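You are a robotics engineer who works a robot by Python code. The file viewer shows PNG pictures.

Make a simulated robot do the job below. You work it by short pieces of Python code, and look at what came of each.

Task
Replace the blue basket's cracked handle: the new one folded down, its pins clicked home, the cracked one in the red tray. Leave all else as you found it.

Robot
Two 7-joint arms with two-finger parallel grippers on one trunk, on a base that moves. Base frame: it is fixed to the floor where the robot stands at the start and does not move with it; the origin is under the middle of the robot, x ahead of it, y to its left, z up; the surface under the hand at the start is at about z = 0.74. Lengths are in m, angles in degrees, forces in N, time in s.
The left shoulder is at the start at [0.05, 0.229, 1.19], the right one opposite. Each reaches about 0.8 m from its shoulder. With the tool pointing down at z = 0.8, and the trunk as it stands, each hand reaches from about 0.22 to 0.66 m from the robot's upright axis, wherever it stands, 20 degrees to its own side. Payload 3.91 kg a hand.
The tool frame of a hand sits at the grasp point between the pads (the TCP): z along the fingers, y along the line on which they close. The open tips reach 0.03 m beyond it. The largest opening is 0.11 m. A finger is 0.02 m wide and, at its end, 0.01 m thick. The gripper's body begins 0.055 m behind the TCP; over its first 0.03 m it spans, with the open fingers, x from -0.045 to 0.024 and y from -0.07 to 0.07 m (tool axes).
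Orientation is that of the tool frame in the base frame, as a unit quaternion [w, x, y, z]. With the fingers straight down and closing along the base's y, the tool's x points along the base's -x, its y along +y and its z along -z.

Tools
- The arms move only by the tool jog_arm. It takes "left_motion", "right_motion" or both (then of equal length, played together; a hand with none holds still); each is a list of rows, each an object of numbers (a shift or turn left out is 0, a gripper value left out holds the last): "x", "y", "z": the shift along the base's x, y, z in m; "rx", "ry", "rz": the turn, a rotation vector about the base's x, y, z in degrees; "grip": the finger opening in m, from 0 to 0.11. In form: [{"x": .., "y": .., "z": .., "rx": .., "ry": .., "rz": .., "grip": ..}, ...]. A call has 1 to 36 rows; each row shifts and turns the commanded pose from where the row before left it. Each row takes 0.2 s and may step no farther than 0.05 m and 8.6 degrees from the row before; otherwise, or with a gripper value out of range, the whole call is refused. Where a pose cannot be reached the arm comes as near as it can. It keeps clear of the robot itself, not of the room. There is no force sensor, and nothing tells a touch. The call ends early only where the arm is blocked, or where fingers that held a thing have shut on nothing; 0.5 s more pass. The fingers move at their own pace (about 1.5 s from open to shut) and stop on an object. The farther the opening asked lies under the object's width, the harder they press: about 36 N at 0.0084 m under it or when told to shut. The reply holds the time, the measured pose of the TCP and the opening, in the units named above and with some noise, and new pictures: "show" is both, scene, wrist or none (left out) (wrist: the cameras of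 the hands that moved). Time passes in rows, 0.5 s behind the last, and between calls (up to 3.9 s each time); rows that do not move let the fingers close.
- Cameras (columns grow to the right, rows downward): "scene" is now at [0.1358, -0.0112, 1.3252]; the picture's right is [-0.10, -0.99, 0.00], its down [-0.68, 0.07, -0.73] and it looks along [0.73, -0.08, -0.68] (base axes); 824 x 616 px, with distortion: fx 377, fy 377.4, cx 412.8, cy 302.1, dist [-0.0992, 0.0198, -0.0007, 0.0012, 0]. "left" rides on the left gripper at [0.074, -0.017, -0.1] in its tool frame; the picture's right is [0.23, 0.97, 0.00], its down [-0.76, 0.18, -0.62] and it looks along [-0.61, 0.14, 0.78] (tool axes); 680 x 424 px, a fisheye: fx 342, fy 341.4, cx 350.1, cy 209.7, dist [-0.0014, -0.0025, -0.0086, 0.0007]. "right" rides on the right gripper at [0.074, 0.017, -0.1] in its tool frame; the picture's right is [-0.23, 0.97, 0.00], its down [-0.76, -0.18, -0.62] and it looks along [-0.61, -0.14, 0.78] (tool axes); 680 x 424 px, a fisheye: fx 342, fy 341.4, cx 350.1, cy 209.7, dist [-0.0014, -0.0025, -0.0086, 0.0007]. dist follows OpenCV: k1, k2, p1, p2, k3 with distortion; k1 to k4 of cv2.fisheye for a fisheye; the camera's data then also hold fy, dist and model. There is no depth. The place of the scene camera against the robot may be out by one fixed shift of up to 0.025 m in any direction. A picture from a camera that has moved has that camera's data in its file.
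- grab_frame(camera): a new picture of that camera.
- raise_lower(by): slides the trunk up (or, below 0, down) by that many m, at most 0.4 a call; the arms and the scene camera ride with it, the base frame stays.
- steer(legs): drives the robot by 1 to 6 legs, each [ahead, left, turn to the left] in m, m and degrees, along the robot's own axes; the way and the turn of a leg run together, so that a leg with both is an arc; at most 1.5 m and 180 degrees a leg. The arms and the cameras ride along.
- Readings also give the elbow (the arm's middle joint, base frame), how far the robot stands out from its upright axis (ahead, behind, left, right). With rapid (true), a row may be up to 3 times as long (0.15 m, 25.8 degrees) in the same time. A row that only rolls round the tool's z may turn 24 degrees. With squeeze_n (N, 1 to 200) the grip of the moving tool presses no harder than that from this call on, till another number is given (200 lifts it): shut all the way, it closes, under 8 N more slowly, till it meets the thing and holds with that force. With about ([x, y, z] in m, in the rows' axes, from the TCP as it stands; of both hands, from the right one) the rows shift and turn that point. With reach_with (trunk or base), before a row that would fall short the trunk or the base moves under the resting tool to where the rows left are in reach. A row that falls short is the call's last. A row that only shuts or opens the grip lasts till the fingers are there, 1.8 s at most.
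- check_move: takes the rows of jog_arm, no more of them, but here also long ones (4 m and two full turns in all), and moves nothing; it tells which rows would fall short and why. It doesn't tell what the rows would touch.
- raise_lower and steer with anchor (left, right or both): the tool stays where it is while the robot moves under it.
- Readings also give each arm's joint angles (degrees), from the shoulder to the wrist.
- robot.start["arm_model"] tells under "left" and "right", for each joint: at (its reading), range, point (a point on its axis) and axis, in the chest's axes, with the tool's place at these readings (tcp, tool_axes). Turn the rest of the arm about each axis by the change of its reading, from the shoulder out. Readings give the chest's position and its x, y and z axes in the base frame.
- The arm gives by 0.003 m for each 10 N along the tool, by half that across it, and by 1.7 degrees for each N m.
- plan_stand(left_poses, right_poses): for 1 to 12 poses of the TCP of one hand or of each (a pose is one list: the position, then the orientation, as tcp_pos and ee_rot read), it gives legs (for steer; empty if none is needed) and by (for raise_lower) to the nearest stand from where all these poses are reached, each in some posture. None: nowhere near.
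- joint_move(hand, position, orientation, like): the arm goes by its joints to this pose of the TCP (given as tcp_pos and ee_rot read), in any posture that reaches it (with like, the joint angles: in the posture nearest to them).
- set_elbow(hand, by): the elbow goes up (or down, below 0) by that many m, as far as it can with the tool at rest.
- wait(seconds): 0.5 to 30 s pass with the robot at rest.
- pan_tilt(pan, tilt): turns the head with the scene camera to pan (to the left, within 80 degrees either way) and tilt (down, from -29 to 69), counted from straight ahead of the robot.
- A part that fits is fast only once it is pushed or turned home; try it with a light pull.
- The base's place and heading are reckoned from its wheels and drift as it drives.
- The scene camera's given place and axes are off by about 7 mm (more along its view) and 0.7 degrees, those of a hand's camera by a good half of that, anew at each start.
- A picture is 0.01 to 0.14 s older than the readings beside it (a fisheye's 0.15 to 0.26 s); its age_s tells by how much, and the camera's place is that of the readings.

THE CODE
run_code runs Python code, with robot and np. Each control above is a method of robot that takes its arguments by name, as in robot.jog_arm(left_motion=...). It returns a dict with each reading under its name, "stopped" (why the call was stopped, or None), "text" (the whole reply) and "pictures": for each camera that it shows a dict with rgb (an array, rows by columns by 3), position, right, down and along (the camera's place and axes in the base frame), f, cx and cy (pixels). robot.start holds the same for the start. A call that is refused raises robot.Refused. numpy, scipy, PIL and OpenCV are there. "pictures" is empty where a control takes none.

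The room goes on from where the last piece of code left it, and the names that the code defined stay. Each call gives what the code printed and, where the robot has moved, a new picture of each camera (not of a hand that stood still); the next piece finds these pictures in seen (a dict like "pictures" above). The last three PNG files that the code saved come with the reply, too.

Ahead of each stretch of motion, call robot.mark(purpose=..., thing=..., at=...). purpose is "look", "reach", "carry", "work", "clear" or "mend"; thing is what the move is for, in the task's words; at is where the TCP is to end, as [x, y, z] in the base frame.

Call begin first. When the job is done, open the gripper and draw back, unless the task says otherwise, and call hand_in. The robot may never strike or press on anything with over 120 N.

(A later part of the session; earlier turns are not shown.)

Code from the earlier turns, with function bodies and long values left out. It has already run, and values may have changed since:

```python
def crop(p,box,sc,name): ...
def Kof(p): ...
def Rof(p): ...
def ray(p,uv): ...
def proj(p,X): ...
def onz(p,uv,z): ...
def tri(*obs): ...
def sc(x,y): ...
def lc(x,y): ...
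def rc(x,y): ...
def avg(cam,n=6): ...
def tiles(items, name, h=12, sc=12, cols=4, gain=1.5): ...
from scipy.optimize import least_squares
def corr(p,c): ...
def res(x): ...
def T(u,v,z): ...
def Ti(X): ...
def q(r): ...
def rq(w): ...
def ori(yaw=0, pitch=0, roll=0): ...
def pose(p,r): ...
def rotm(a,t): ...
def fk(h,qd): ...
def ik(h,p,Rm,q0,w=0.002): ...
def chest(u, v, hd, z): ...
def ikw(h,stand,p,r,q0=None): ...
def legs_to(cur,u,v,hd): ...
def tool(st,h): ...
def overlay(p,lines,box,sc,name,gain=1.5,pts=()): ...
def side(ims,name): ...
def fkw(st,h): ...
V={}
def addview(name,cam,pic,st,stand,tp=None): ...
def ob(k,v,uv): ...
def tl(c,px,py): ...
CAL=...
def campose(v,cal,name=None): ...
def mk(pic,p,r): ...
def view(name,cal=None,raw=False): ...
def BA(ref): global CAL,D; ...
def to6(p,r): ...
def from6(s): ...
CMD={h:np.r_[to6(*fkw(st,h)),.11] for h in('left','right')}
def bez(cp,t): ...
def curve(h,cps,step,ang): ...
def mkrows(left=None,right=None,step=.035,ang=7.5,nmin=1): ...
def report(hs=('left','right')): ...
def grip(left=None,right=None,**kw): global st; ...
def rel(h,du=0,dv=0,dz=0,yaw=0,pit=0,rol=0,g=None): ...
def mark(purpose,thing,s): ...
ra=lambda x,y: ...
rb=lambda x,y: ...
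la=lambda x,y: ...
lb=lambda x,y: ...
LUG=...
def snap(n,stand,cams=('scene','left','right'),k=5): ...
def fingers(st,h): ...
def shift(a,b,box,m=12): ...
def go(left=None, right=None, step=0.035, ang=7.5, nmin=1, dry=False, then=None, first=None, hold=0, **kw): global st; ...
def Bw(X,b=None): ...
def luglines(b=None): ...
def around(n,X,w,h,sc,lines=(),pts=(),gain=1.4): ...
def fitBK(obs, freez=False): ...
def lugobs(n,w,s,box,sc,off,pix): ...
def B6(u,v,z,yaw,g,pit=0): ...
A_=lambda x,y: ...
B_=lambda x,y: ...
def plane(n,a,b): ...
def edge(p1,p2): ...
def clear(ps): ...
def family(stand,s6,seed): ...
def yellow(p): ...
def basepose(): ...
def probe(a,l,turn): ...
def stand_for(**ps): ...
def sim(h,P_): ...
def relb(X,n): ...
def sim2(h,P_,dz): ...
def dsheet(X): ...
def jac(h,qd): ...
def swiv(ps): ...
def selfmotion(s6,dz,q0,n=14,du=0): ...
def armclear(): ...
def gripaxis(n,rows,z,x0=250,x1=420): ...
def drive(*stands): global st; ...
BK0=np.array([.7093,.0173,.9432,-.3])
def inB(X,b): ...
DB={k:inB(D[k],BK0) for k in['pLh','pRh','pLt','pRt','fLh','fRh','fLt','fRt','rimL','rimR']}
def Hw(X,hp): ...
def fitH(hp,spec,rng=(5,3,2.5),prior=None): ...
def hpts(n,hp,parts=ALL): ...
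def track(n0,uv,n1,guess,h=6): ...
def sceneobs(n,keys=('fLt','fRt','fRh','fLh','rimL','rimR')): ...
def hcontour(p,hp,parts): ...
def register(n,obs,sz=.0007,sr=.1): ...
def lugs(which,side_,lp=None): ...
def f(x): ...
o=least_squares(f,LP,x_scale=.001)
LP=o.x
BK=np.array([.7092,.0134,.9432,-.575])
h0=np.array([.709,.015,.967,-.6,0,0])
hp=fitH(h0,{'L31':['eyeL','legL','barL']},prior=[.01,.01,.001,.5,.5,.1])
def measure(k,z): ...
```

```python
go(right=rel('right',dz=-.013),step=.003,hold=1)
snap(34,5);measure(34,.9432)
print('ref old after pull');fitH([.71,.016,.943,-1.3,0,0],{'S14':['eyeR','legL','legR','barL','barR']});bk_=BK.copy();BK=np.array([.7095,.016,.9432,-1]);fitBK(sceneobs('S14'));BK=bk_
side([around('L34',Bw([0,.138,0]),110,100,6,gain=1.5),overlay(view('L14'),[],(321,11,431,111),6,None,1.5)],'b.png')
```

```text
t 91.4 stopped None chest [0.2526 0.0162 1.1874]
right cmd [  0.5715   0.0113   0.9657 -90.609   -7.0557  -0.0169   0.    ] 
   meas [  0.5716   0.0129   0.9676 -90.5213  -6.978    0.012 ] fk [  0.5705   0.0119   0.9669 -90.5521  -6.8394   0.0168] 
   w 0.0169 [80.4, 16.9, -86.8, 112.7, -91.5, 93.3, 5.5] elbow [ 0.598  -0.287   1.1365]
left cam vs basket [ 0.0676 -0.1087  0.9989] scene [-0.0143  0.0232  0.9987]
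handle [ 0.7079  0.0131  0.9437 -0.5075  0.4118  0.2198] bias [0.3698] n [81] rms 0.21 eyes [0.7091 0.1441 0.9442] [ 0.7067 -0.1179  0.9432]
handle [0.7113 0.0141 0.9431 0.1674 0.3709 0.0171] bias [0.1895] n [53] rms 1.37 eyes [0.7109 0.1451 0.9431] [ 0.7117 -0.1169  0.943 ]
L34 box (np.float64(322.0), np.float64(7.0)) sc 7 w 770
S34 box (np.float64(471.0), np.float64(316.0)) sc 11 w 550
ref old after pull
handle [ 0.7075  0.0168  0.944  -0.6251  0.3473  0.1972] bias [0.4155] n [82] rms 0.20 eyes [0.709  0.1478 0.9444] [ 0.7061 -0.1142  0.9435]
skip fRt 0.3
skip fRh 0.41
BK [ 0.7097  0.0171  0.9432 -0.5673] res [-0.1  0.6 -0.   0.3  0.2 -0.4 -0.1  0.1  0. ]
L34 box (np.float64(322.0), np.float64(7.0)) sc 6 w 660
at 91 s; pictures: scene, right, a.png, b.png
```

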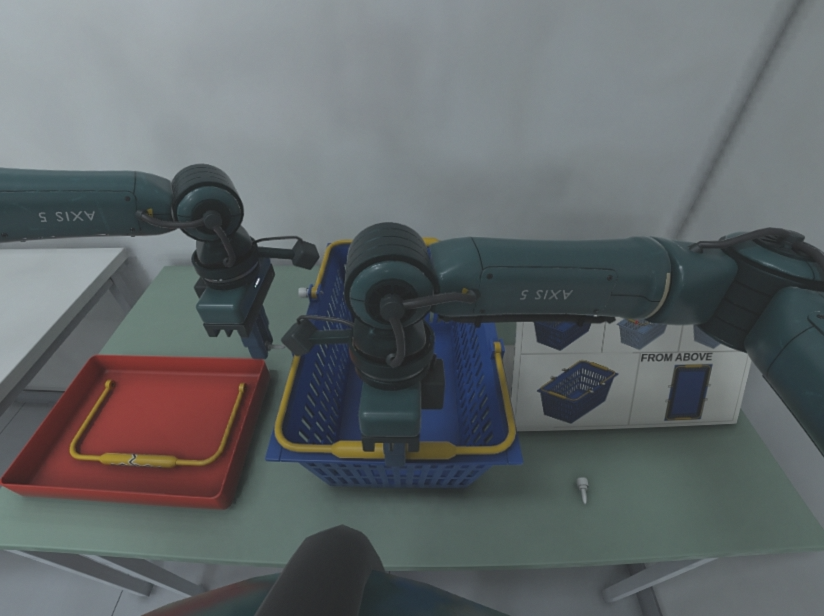

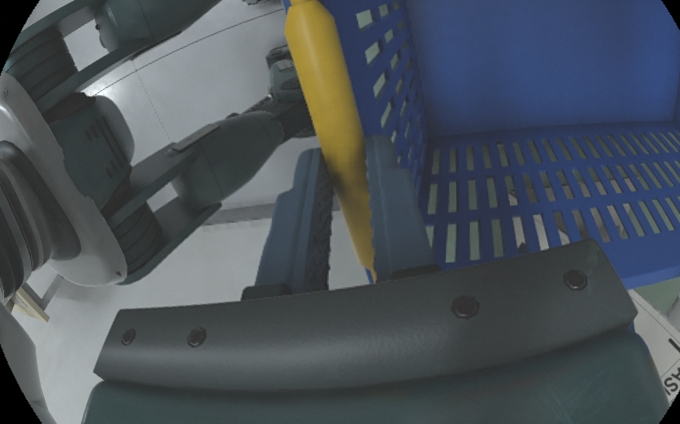

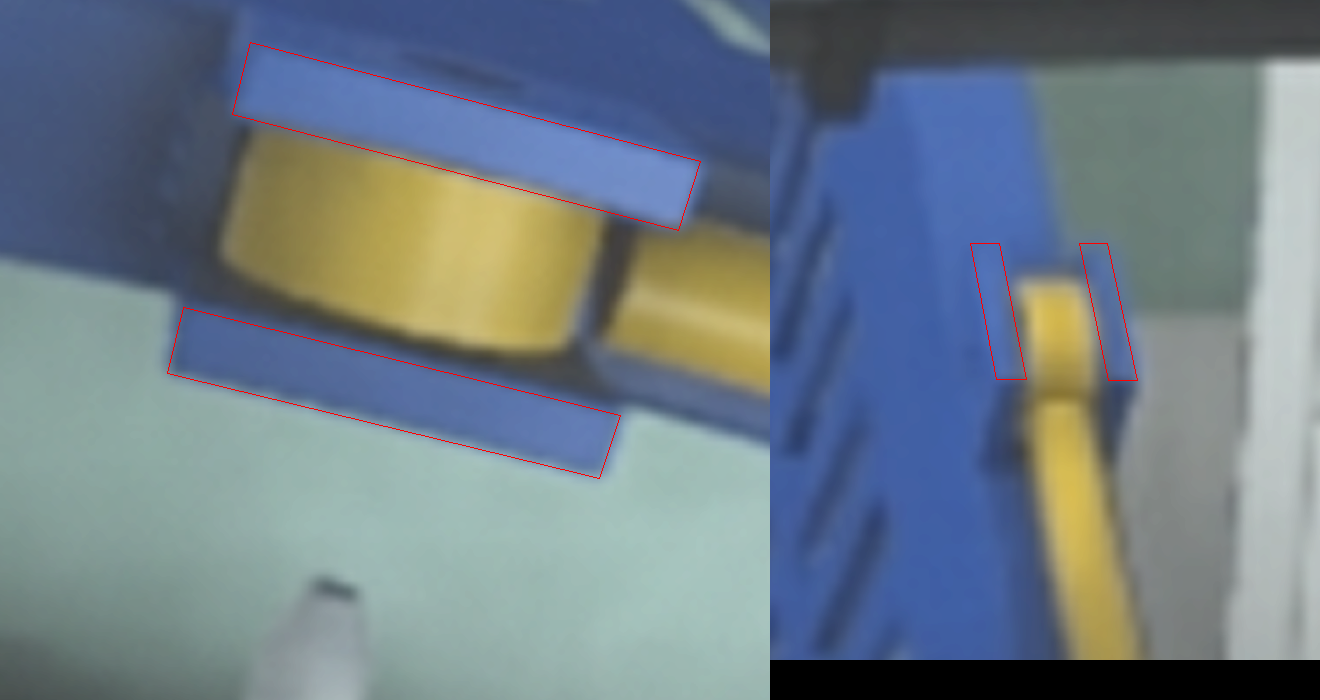

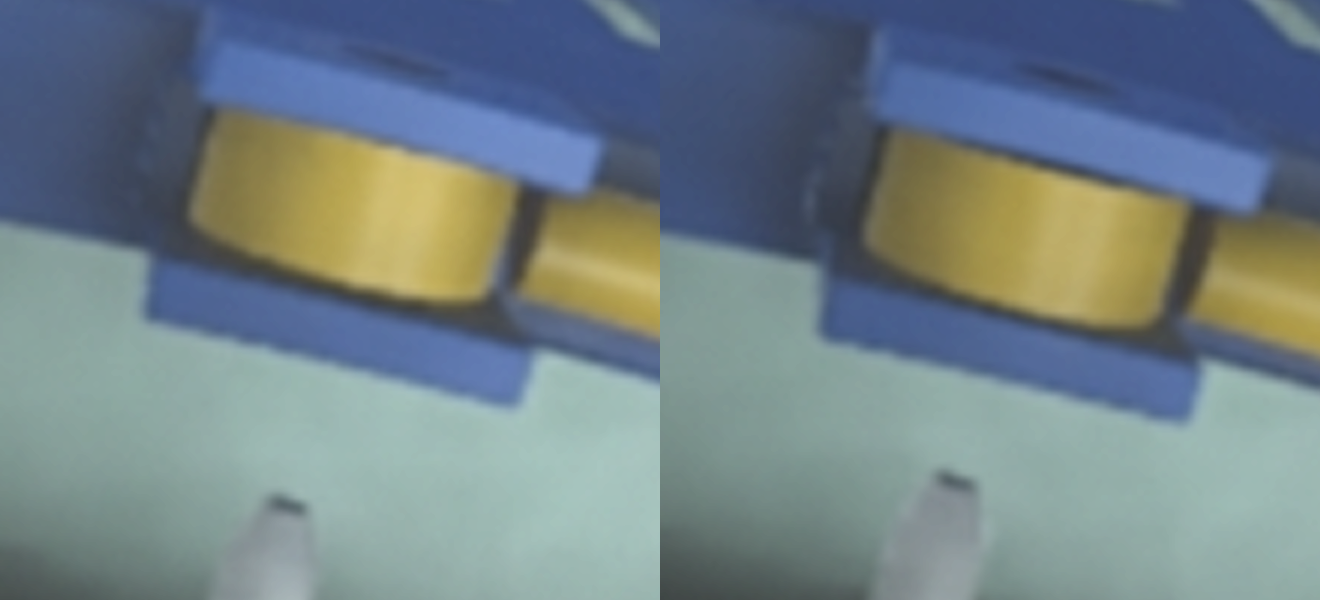

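```python
rim=B6(.0265,-.1317,.0105,0,.03)
mark('reach',"the blue basket's rim",rim)
c=CMD['right'].copy()
go(right=[[c[0]+.004,c[1],1.03,c[3],-7,0,.03],[.60,-.01,1.04,-75,-3,0,.03],[rim[0],rim[1],1.04,rim[3],0,0,.03],[rim[0],rim[1],.988,rim[3],0,0,.03]],first=dict(right=.03),step=.03,hold=1)
snap(35,5)
print('left cam vs basket',shift(V['L31']['pic'],V['L35']['pic'],(60,13,150,80)),'scene',shift(V['S31']['pic'],V['S35']['pic'],(262,466,530,495)))
fitH([.71,.013,.943,-.6,0,0],{'S35':['eyeR','legL','legR','barL','barR']})
side([overlay(view('L35'),[],(322,7,432,107),6,None,1.5),around('R35',Bw([0,-.131,0]),80,100,8,luglines())],'a.png')
side([around('S35',Bw([0,.155,0]),70,50,9,gain=1.7),overlay(view('S14'),[],(254,324,324,374),9,None,1.7)],'b.png')
```

```text
t 95.3 stopped None chest [0.2527 0.0163 1.1874]
right cmd [ 0.7344 -0.1186  0.988  -0.575   0.      0.      0.03  ] 
   meas [ 0.7333 -0.1163  0.9883 -0.4235 -0.104  -0.2341] fk [ 0.7337 -0.117   0.9883 -0.4391 -0.0924 -0.1097] 
   w 0.0294 [83.1, 32.5, -82.3, 94.1, -95.5, 94.5, -119.3] elbow [ 0.5669 -0.3646  1.1576]
left cam vs basket [0.1733 0.2139 0.9974] scene [-0.02    0.1175  0.996 ]
handle [ 0.7078  0.0131  0.9437 -0.4985  0.4213  0.2624] bias [0.3954] n [81] rms 0.20 eyes [0.709  0.144  0.9443] [ 0.7067 -0.1179  0.9431]
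R35 box (np.float64(294.0), np.float64(43.0)) sc 8 w 640
S35 box (np.float64(247.0), np.float64(321.0)) sc 9 w 630
at 95 s; pictures: scene, right, a.png, b.png
```

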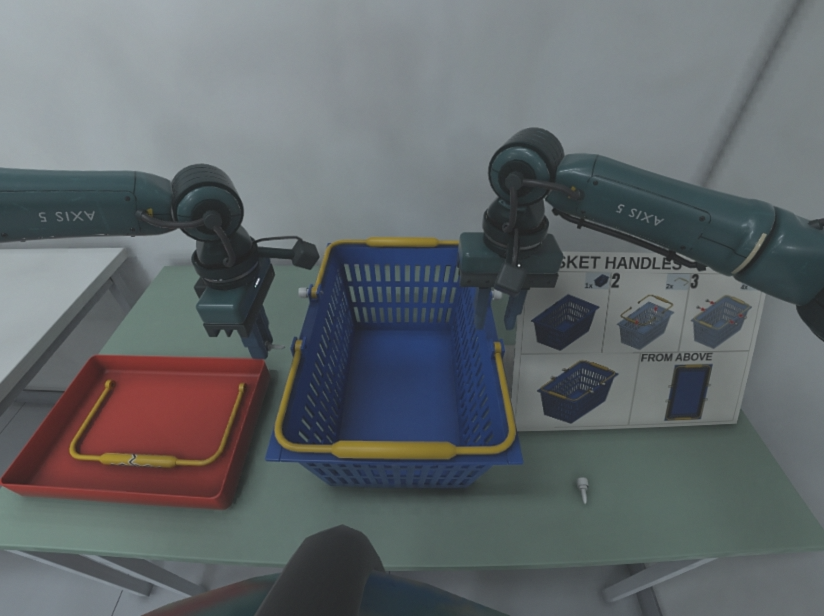

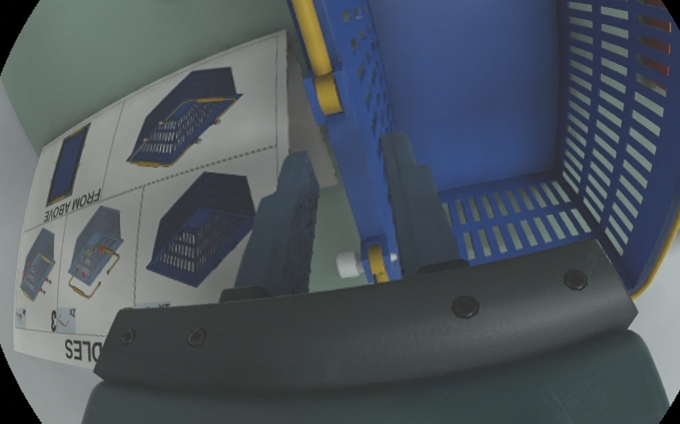

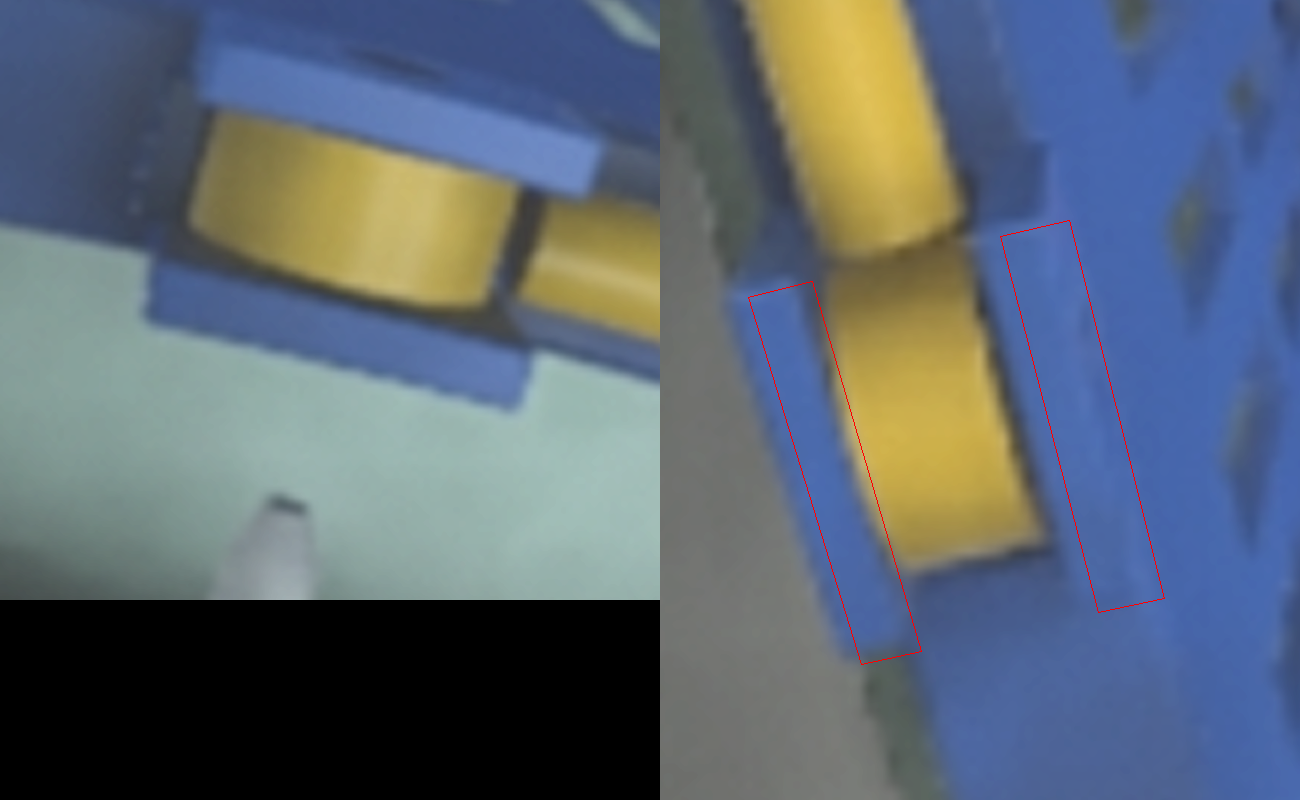

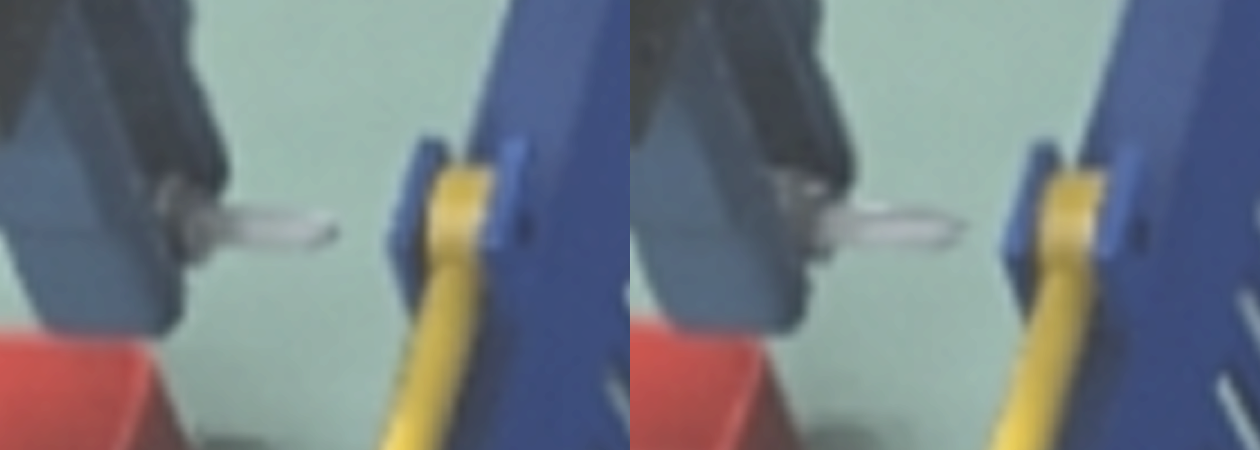

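```python
rim[1]-=.0006
go(right=rim,step=.012,hold=1,then=dict(right=0))
snap(36,5)
print('left cam vs basket',shift(V['L31']['pic'],V['L36']['pic'],(60,13,150,80)),'scene',shift(V['S35']['pic'],V['S36']['pic'],(262,436,530,495)));report(['left'])
side([overlay(view('L36'),[],(322,7,432,117),7,None,1.5),overlay(view('L36'),[],(73,0,143,80),7,None,1.5)],'a.png')
side([around('S36',Bw([0,.155,0]),70,50,12,gain=1.7),around('R36',Bw([0.01,-.131,0]),100,110,6,luglines())],'b.png')
```

```text
t 96.9 stopped None chest [0.2529 0.016  1.1874]
right cmd [ 0.7344 -0.1192  0.9537 -0.575   0.      0.      0.    ] 
   meas [ 0.7343 -0.1169  0.9537 -0.6587 -0.1095 -0.1195] fk [ 0.7343 -0.1185  0.9531 -0.5413 -0.0197 -0.2766] 
   w 0.017 [79.9, 32.5, -84.2, 93.5, -98.6, 91.1, -119.7] elbow [ 0.5662 -0.3648  1.1412]
left cam vs basket [-0.1178  2.1528  0.9968] scene [-1.0414 -0.1236  0.9963]
t 96.9 stopped None chest [0.2529 0.016  1.1874]
left cmd [ 0.7111  0.1954  0.9627 89.4195  0.      0.      0.    ] 
   meas [ 0.711   0.1976  0.964  89.3263 -0.     -0.    ] fk [ 0.7115  0.1961  0.9628 89.3521  0.0399 -0.0382] 
   w 0.0143 [102.8, 41.9, -113.0, 103.3, -83.8, 73.9, -31.3] elbow [0.5489 0.4353 1.2318]
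S36 box (np.float64(247.0), np.float64(321.0)) sc 12 w 840
R36 box (np.float64(291.0), np.float64(93.0)) sc 6 w 600
at 97 s; pictures: scene, right, a.png, b.png
```

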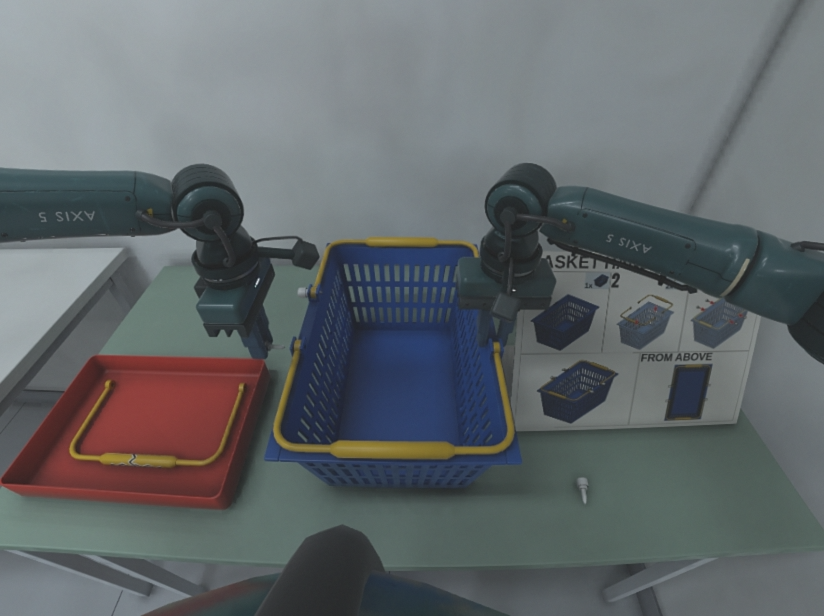

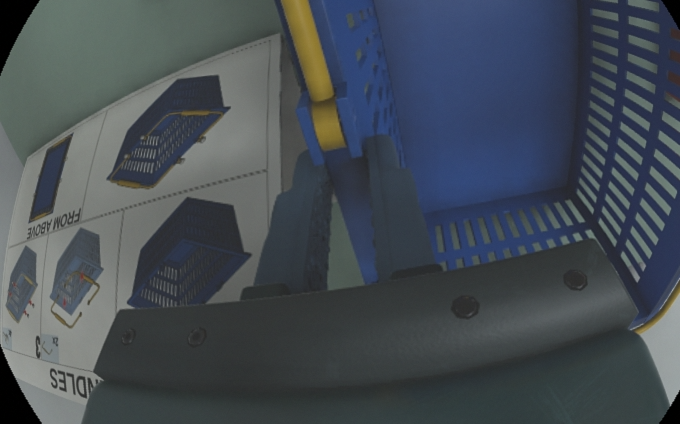

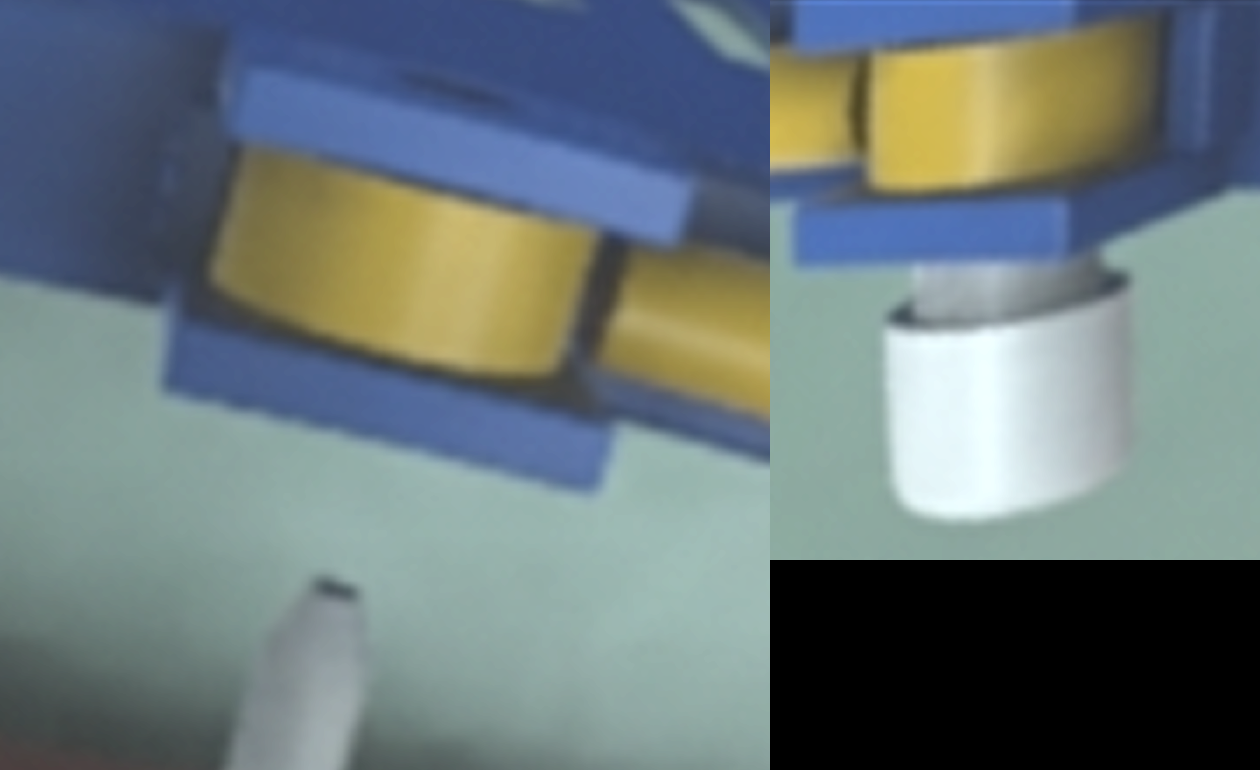

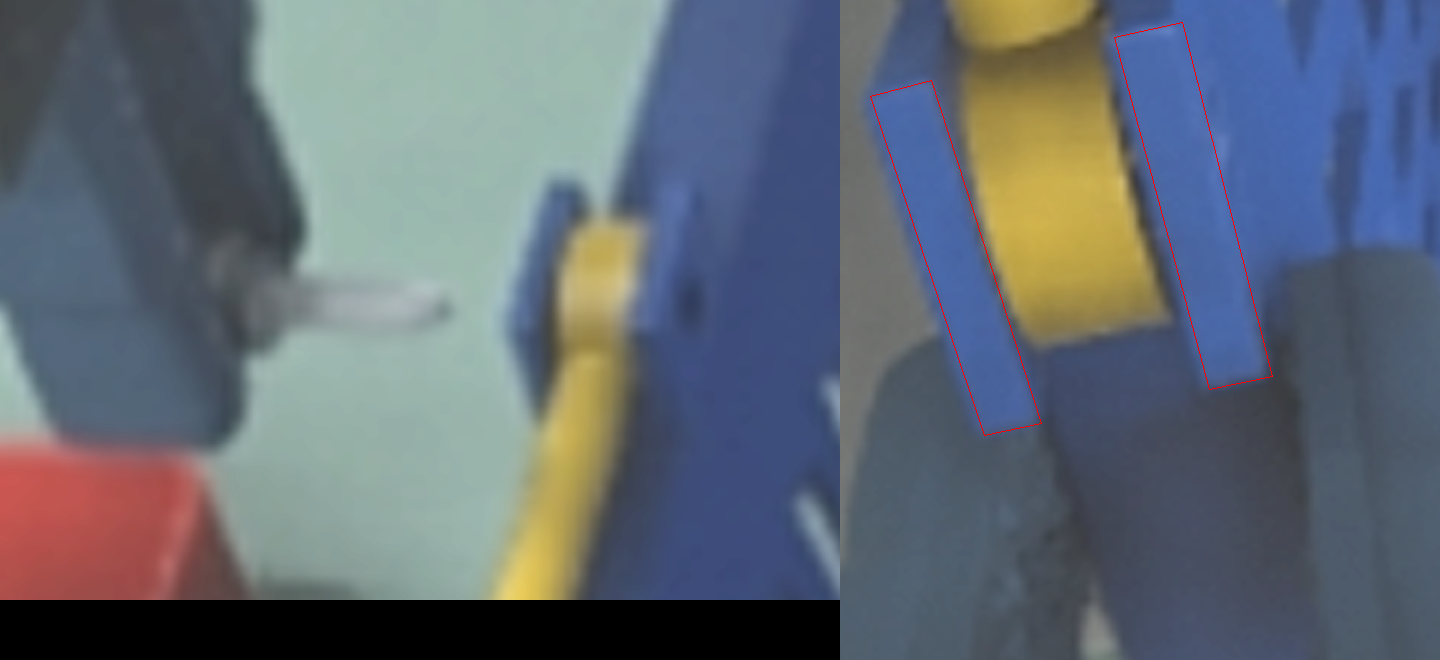

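```python
side([overlay(view('L13'),[],(315,80,415,170),7,None,2.2),overlay(view('L13'),[],(75,50,145,145),7,None,2)],'a.png')
side([overlay(view('R6'),[],(290,80,390,170),7,None,1.6),overlay(view('R6'),[],(555,50,625,145),7,None,1.6)],'b.png')
```

```text
at 97 s; pictures: a.png, b.png
```

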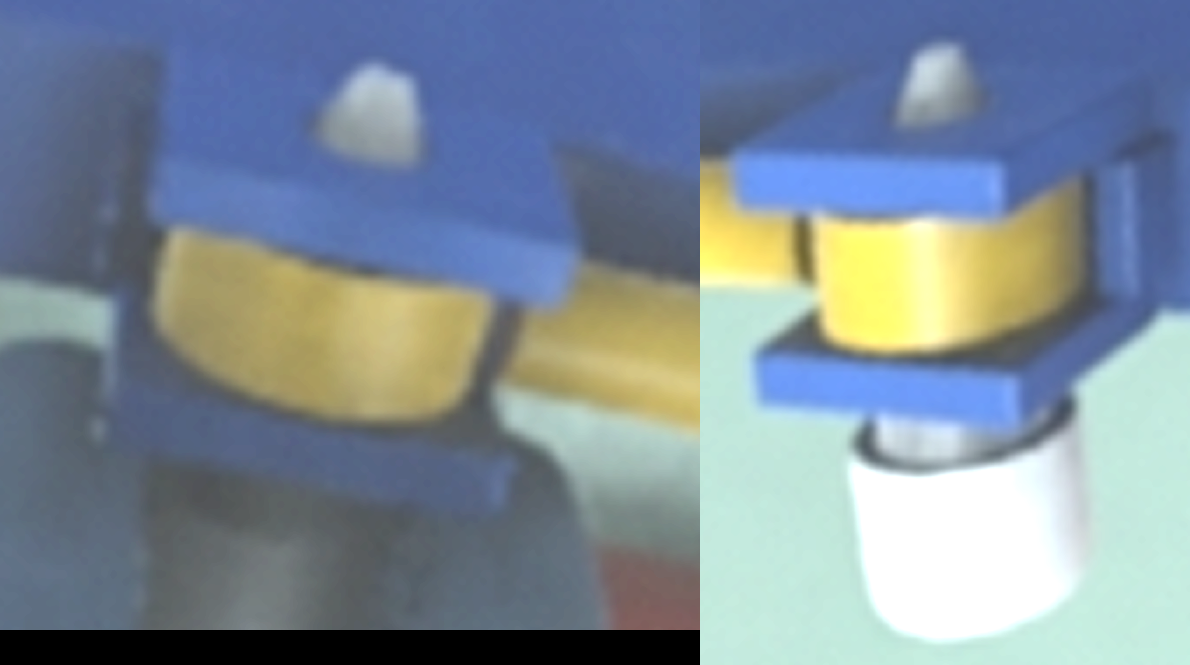

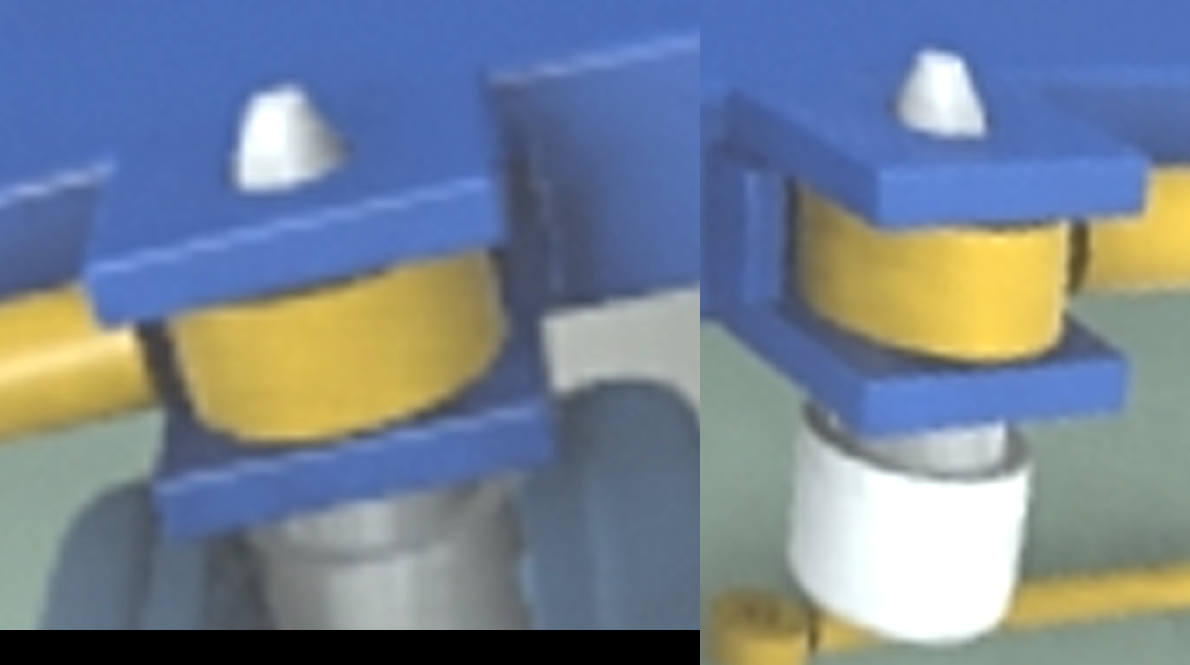

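```python
def toolinB(n,obs):
    # the TCP's place and yaw in the basket's axes, from one hand picture alone (tilt from the joints)
    CAL['noise'].pop(n,None);p=view(n)
    def f(x): return np.concatenate([proj(p,Bw(X,x))-uv for _,X,uv in obs])
    o=least_squares(f,BK,x_scale=[.001,.001,.001,.2]);t=V[n]['car'];X=inB(t[0],o.x);y=to6(*t)[3]-o.x[3]
    print(n,'tcp in basket',X,'yaw %.2f'%y,'basket',o.x,'rms %.2f'%np.sqrt(np.mean(o.fun**2)));return X,o.x
oL13=lugobs('L13','n','L',(315,80),7,0,[(581,250),(162,152),(560,308),(148,216),(517,460),None,(497,516),None])+lugobs('L13','f','L',(75,50),7,700,[(1002,160),(732,150),(1006,218),(738,207),(1018,373),(753,356),(1022,426),(760,406)])
hL,bL=toolinB('L13',oL13)
oR6=lugobs('R6','n','R',(290,80),7,0,[(83,267),(490,174),(102,327),(503,240),(153,486),(540,396),(171,544),(554,462)])+lugobs('R6','f','R',(555,50),7,700,[(880,167),(1148,155),(877,227),(1143,210),(868,381),(1128,358),(865,437),(1123,410)])
hR,bR=toolinB('R6',oR6)
oL36=lugobs('L36','n','L',(322,7),7,0,[(696,178),(243,63),(675,247),(228,135),(615,430),(178,324),(595,495),(160,388)])+lugobs('L36','f','L',(73,0),7,770,[None,None,(1077,24),(796,50),(1068,197),(795,205),(1067,259),(797,267)])
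nL,b36=toolinB('L36',oL36)
def tipB(n,uv,b,z=0): return inB(onz(view(n),uv,b[2]+z),b)
print('tip at home',tipB('L13',(315+385/7,80+67/7),bL),'tip now',tipB('L36',(322+336/7,7+589/7),b36,nL[2]-hL[2]))
print('move',hL-nL)
```

```text
L13 tcp in basket [0.0001 0.152  0.0202] yaw 89.58 basket [ 0.711   0.0152  0.942  -0.2579] rms 0.45
R6 tcp in basket [ 0.0002 -0.1519  0.0233] yaw -89.90 basket [ 0.7084  0.0171  0.9428 -0.5093] rms 0.34
L36 tcp in basket [-0.0011  0.1831  0.0205] yaw 89.90 basket [ 0.7108  0.013   0.9423 -0.5484] rms 0.27
tip at home [ 0.0003  0.1187 -0.    ] tip now [-0.0008  0.1505  0.0003]
move [ 0.0012 -0.0311 -0.0003]
at 97 s; pictures: none, as the robot has not moved
```

```python
def trackobs(obs,n,b):
    out=[];CAL['noise'].pop(n,None);p=view(n)
    for n0,X,uv in obs:
        g=proj(p,Bw(X,b))
        if min(uv[1],g[1])<6: continue
        u2,mx=track(n0,uv,n,g,5)
        if mx>.93: out.append((n,X,u2))
    print('tracked',len(out),'of',len(obs));return out
mark('work',"the new handle's left pin",rel('left',du=.0009,dv=-.0311))
go(left=rel('left',du=.0013,dv=-.0085,dz=-.0002),step=.003,hold=1)
snap(37,5,('scene','left'))
oL37=trackobs(oL36,'L37',b36);nL,b37=toolinB('L37',oL37);print('move',hL-nL)
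side([overlay(view('L37'),luglines(b37),(315,25,425,135),6,None,1.6),around('S37',Bw([0,.15,0]),60,50,12,gain=1.7)],'a.png')
```

```text
t 98.0 stopped None chest [0.2527 0.0161 1.1874]
left cmd [ 0.7124  0.1869  0.9625 89.4195  0.      0.      0.    ] 
   meas [ 0.7136  0.1891  0.9635 89.3263 -0.     -0.    ] fk [ 0.7122  0.1868  0.9628 89.4335  0.0716 -0.0307] 
   w 0.0143 [102.5, 40.4, -112.6, 102.8, -83.7, 73.9, -30.2] elbow [0.5519 0.4305 1.2343]
tracked 10 of 14
L37 tcp in basket [-0.0004  0.1735  0.0202] yaw 89.94 basket [ 0.7111  0.0133  0.9426 -0.5112] rms 0.83
move [ 0.0005 -0.0215 -0.    ]
S37 box (np.float64(256.0), np.float64(321.0)) sc 12 w 720
at 98 s; pictures: scene, left, a.png
```

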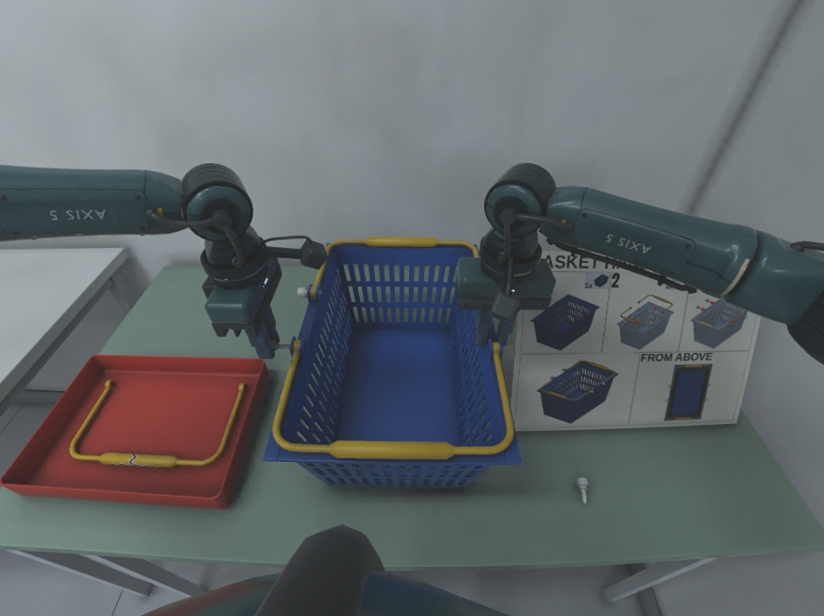

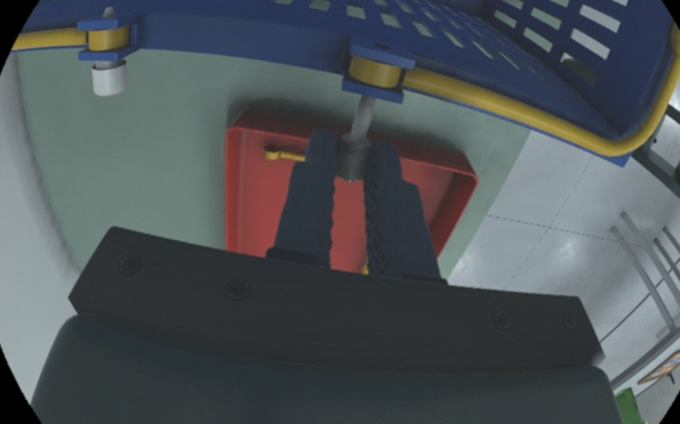

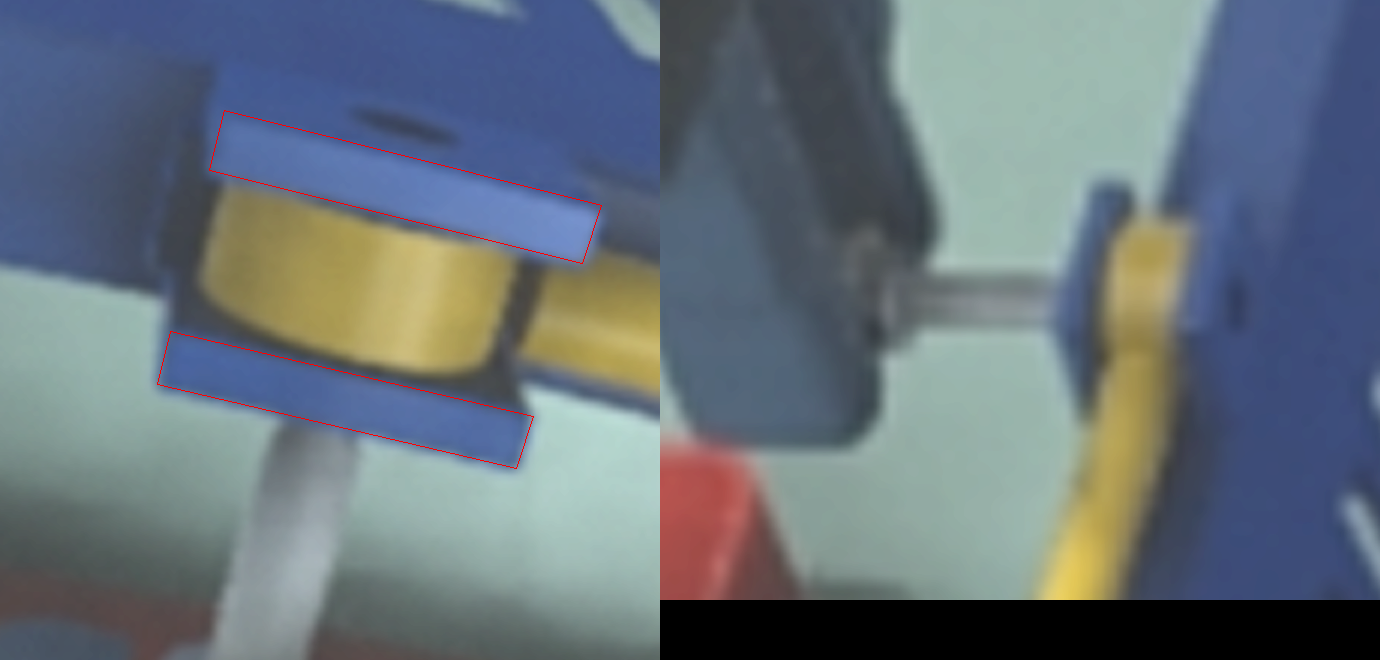

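```python
go(left=rel('left',du=.0001,dv=-.011),step=.003)
snap(38,5,('scene','left'))
print('scene',shift(V['S37']['pic'],V['S38']['pic'],(262,436,530,495)));report(['right'])
oL38=trackobs(oL13,'L38',b37);nL,b38=toolinB('L38',oL38);print('move',hL-nL)
side([overlay(view('L38'),luglines(b38),(310,50,420,190),6,None,1.8),around('S38',Bw([0,.15,0]),60,50,12,gain=1.7)],'a.png')
```

```text
t 99.2 stopped None chest [0.2526 0.0164 1.1874]
left cmd [ 0.7125  0.1759  0.9625 89.4195  0.      0.      0.    ] 
   meas [ 0.7138  0.1792  0.9632 89.3258 -0.2534  0.2323] fk [ 0.7117  0.1785  0.9623 89.1817 -0.2965  0.2999] 
   w 0.0143 [102.2, 38.8, -112.3, 102.2, -83.4, 74.3, -29.5] elbow [0.5573 0.4231 1.2355]
scene [ 0.1816 -0.2095  0.995 ]
t 99.2 stopped None chest [0.2526 0.0164 1.1874]
right cmd [ 0.7344 -0.1192  0.9537 -0.575   0.      0.      0.    ] 
   meas [ 0.734  -0.1165  0.9528 -0.773  -0.1048 -0.234 ] fk [ 0.7339 -0.1177  0.9525 -0.6296 -0.0569 -0.2085] 
   w 0.017 [79.8, 32.5, -84.2, 93.5, -98.6, 91.0, -119.6] elbow [ 0.5662 -0.3648  1.1412]
tracked 9 of 14
L38 tcp in basket [0.0001 0.1647 0.0208] yaw 89.88 basket [ 0.7097  0.0139  0.9416 -0.6936] rms 0.40
move [ 0.     -0.0127 -0.0006]
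S38 box (np.float64(256.0), np.float64(321.0)) sc 12 w 720
at 99 s; pictures: scene, left, a.png
```

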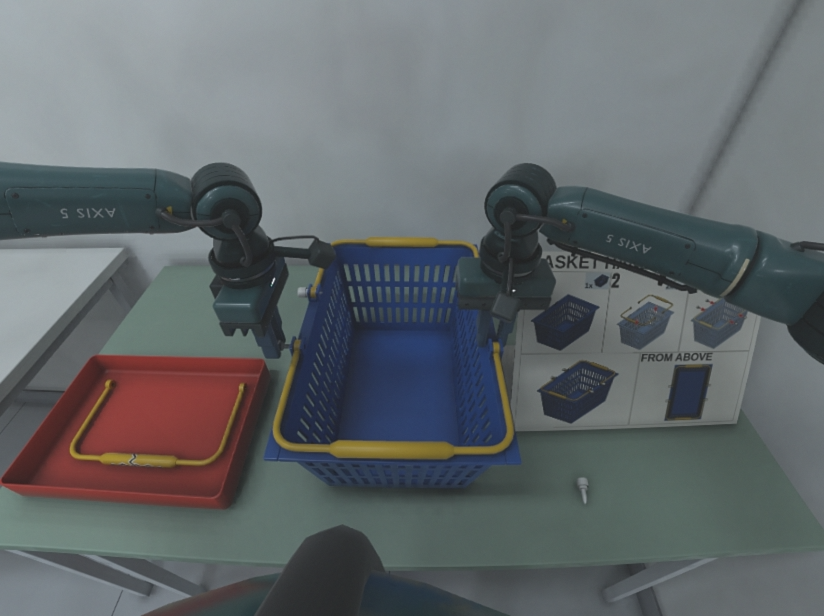

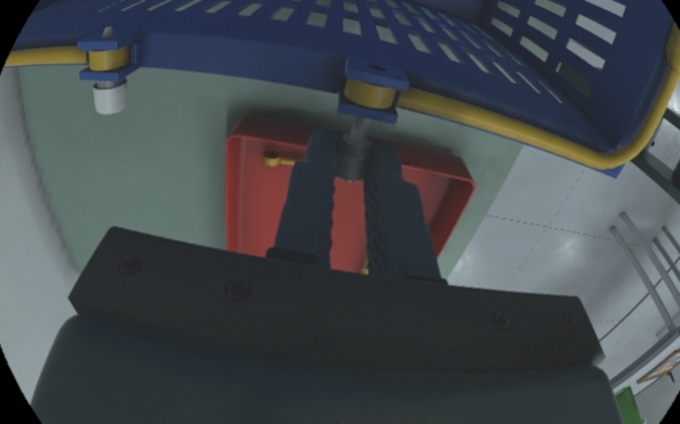

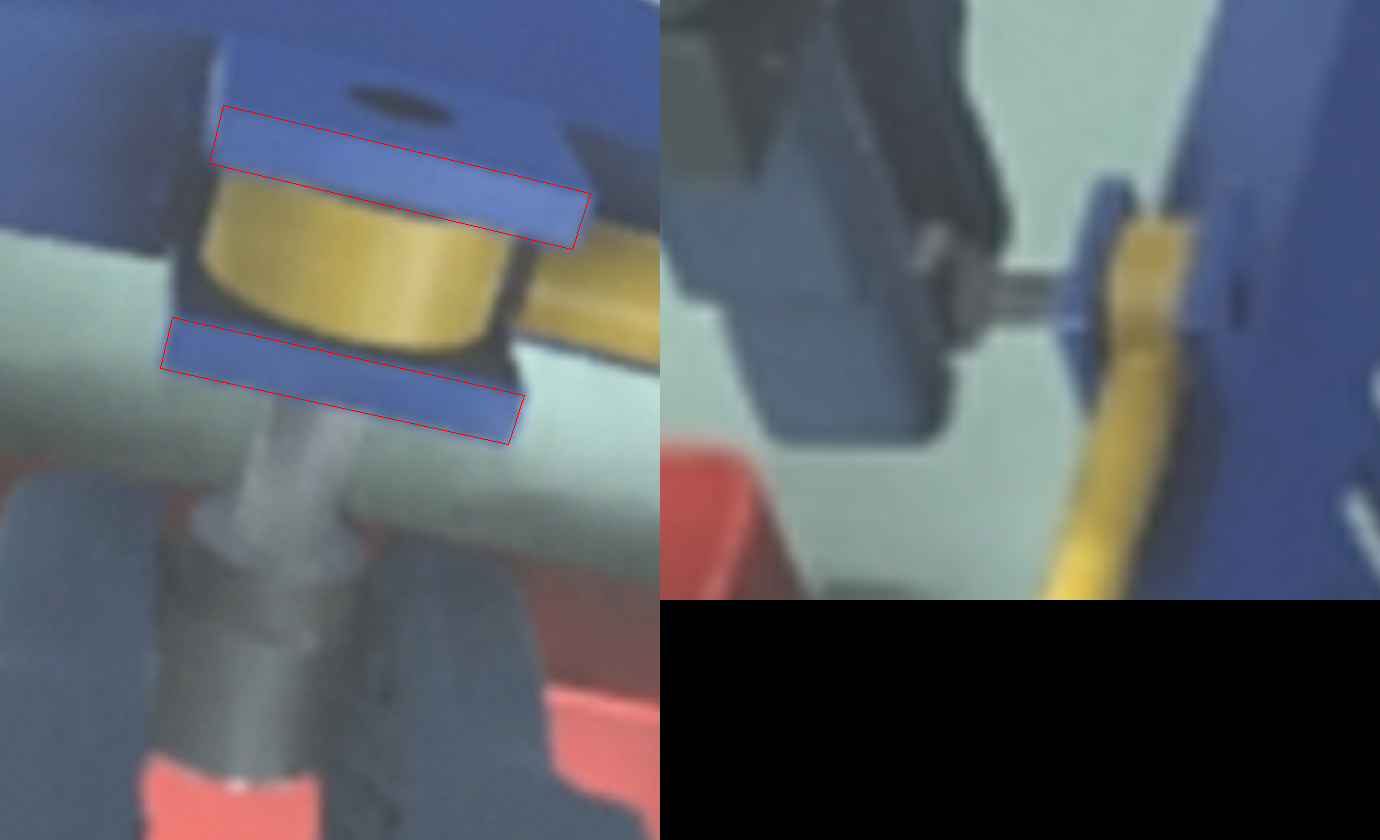

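```python
go(left=rel('left',du=-.0001,dv=-.0155),step=.003,hold=1)
snap(39,5,('scene','left'))
print('scene',shift(V['S37']['pic'],V['S39']['pic'],(262,436,530,495)));report(['right'])
print('vs home: near',shift(V['L13']['pic'],V['L39']['pic'],(385,105,440,140)),'far',shift(V['L13']['pic'],V['L39']['pic'],(75,60,145,145)))
side([overlay(view(n),[],(310,60,420,200),6,None,1.9) for n in('L39','L13')],'a.png')
```

```text
t 101.0 stopped None chest [0.2526 0.0162 1.1874]
left cmd [ 0.7124  0.1604  0.9625 89.4195  0.      0.      0.    ] 
   meas [ 0.713   0.1653  0.9629 89.4876 -0.1064  0.5631] fk [ 0.7127  0.1632  0.9626 89.3635 -0.0864  0.6184] 
   w 0.0143 [101.8, 36.3, -111.7, 101.4, -83.5, 74.5, -27.5] elbow [0.5664 0.4091 1.2387]
scene [ 2.1282 -0.7719  0.9912]
t 101.0 stopped None chest [0.2526 0.0162 1.1874]
right cmd [ 0.7344 -0.1192  0.9537 -0.575   0.      0.      0.    ] 
   meas [ 0.7336 -0.1195  0.9531 -0.7728 -0.2193 -0.2388] fk [ 0.7344 -0.1206  0.9529 -0.7513 -0.0552 -0.2511] 
   w 0.017 [79.8, 32.8, -84.1, 93.5, -98.6, 91.1, -119.8] elbow [ 0.5642 -0.3665  1.1391]
vs home: near [ 0.9043 -4.0169  0.9921] far [-1.1203 -5.1214  0.9964]
at 101 s; pictures: scene, left, a.png
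```

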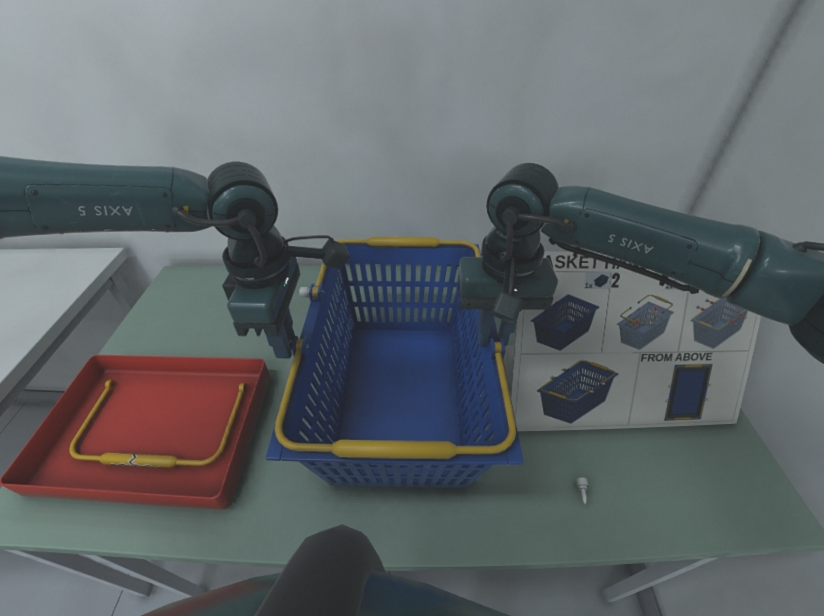

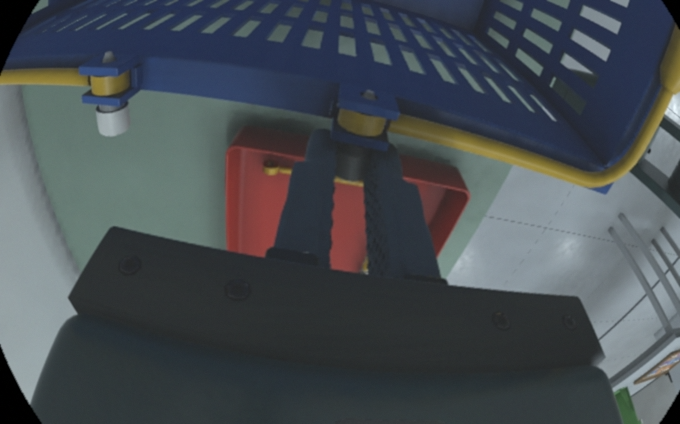

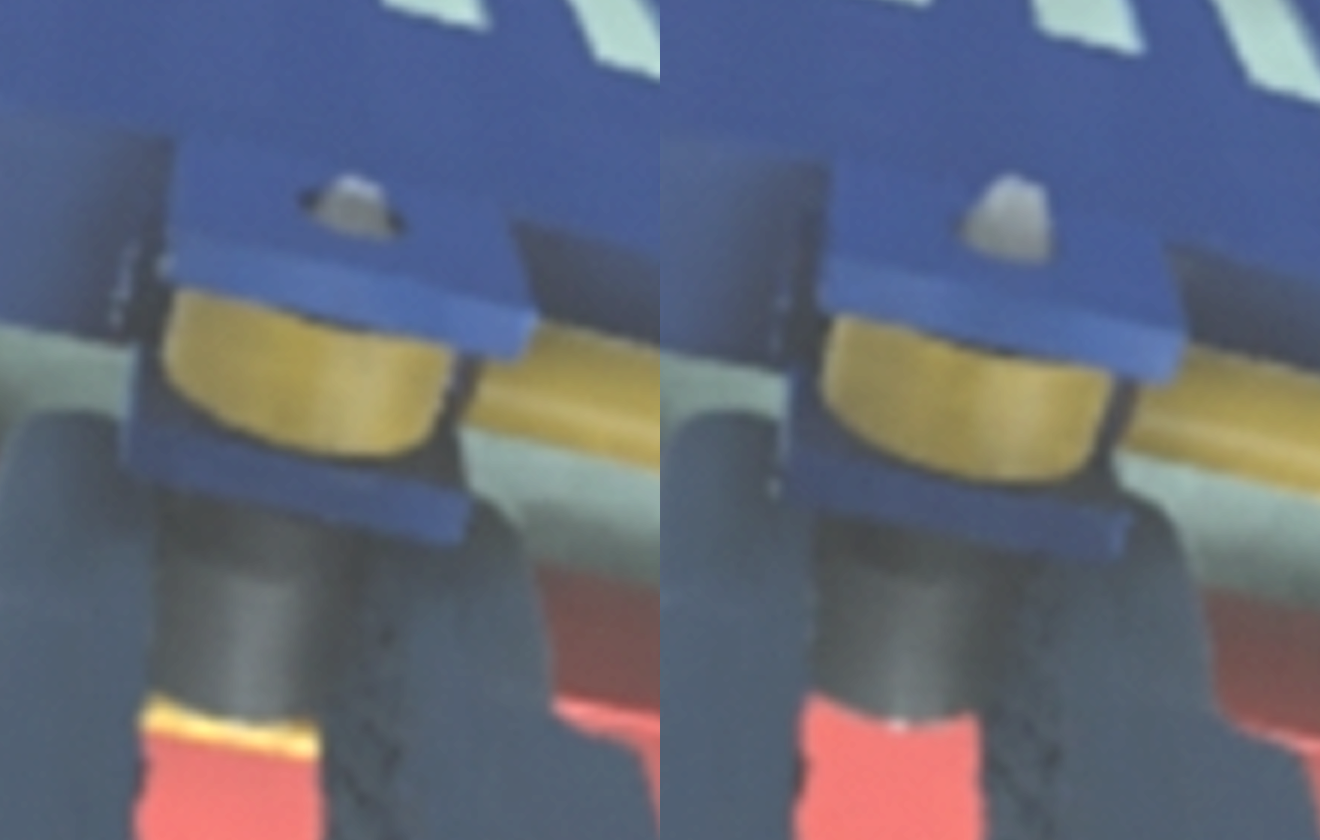

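```python
go(left=rel('left',dv=-.003),right=rel('right',dv=.003),step=.0015,hold=1)
snap(40,5,('scene','left'))
print('scene',shift(V['S37']['pic'],V['S40']['pic'],(262,436,530,495)))
print('vs home: near',shift(V['L13']['pic'],V['L40']['pic'],(385,105,440,140)),'far',shift(V['L13']['pic'],V['L40']['pic'],(75,60,145,145)))
side([overlay(view(n),[],(310,60,420,200),6,None,1.9) for n in('L40','L13')],'a.png')
```

```text
t 102.3 stopped None chest [0.2526 0.0162 1.1874]
left cmd [ 0.7124  0.1574  0.9625 89.4195  0.      0.      0.    ] 
   meas [ 0.713   0.1644  0.964  89.4874 -0.1136  0.725 ] fk [ 0.7127  0.162   0.9626 89.3769 -0.0985  0.7713] 
   w 0.0143 [101.8, 36.0, -111.7, 101.3, -83.5, 74.6, -27.3] elbow [0.5674 0.4133 1.2376]
right cmd [ 0.7344 -0.1162  0.9537 -0.575   0.      0.      0.    ] 
   meas [ 0.7339 -0.1194  0.9531 -0.7728 -0.2193 -0.2388] fk [ 0.7349 -0.1208  0.9528 -0.7388 -0.0644 -0.263 ] 
   w 0.017 [79.8, 32.8, -84.1, 93.4, -98.6, 91.1, -119.9] elbow [ 0.5687 -0.3647  1.1428]
scene [ 2.2815 -0.9271  0.9931]
vs home: near [-0.4992  0.7799  0.9884] far [-0.6377 -0.6939  0.994 ]
at 102 s; pictures: scene, a.png
```

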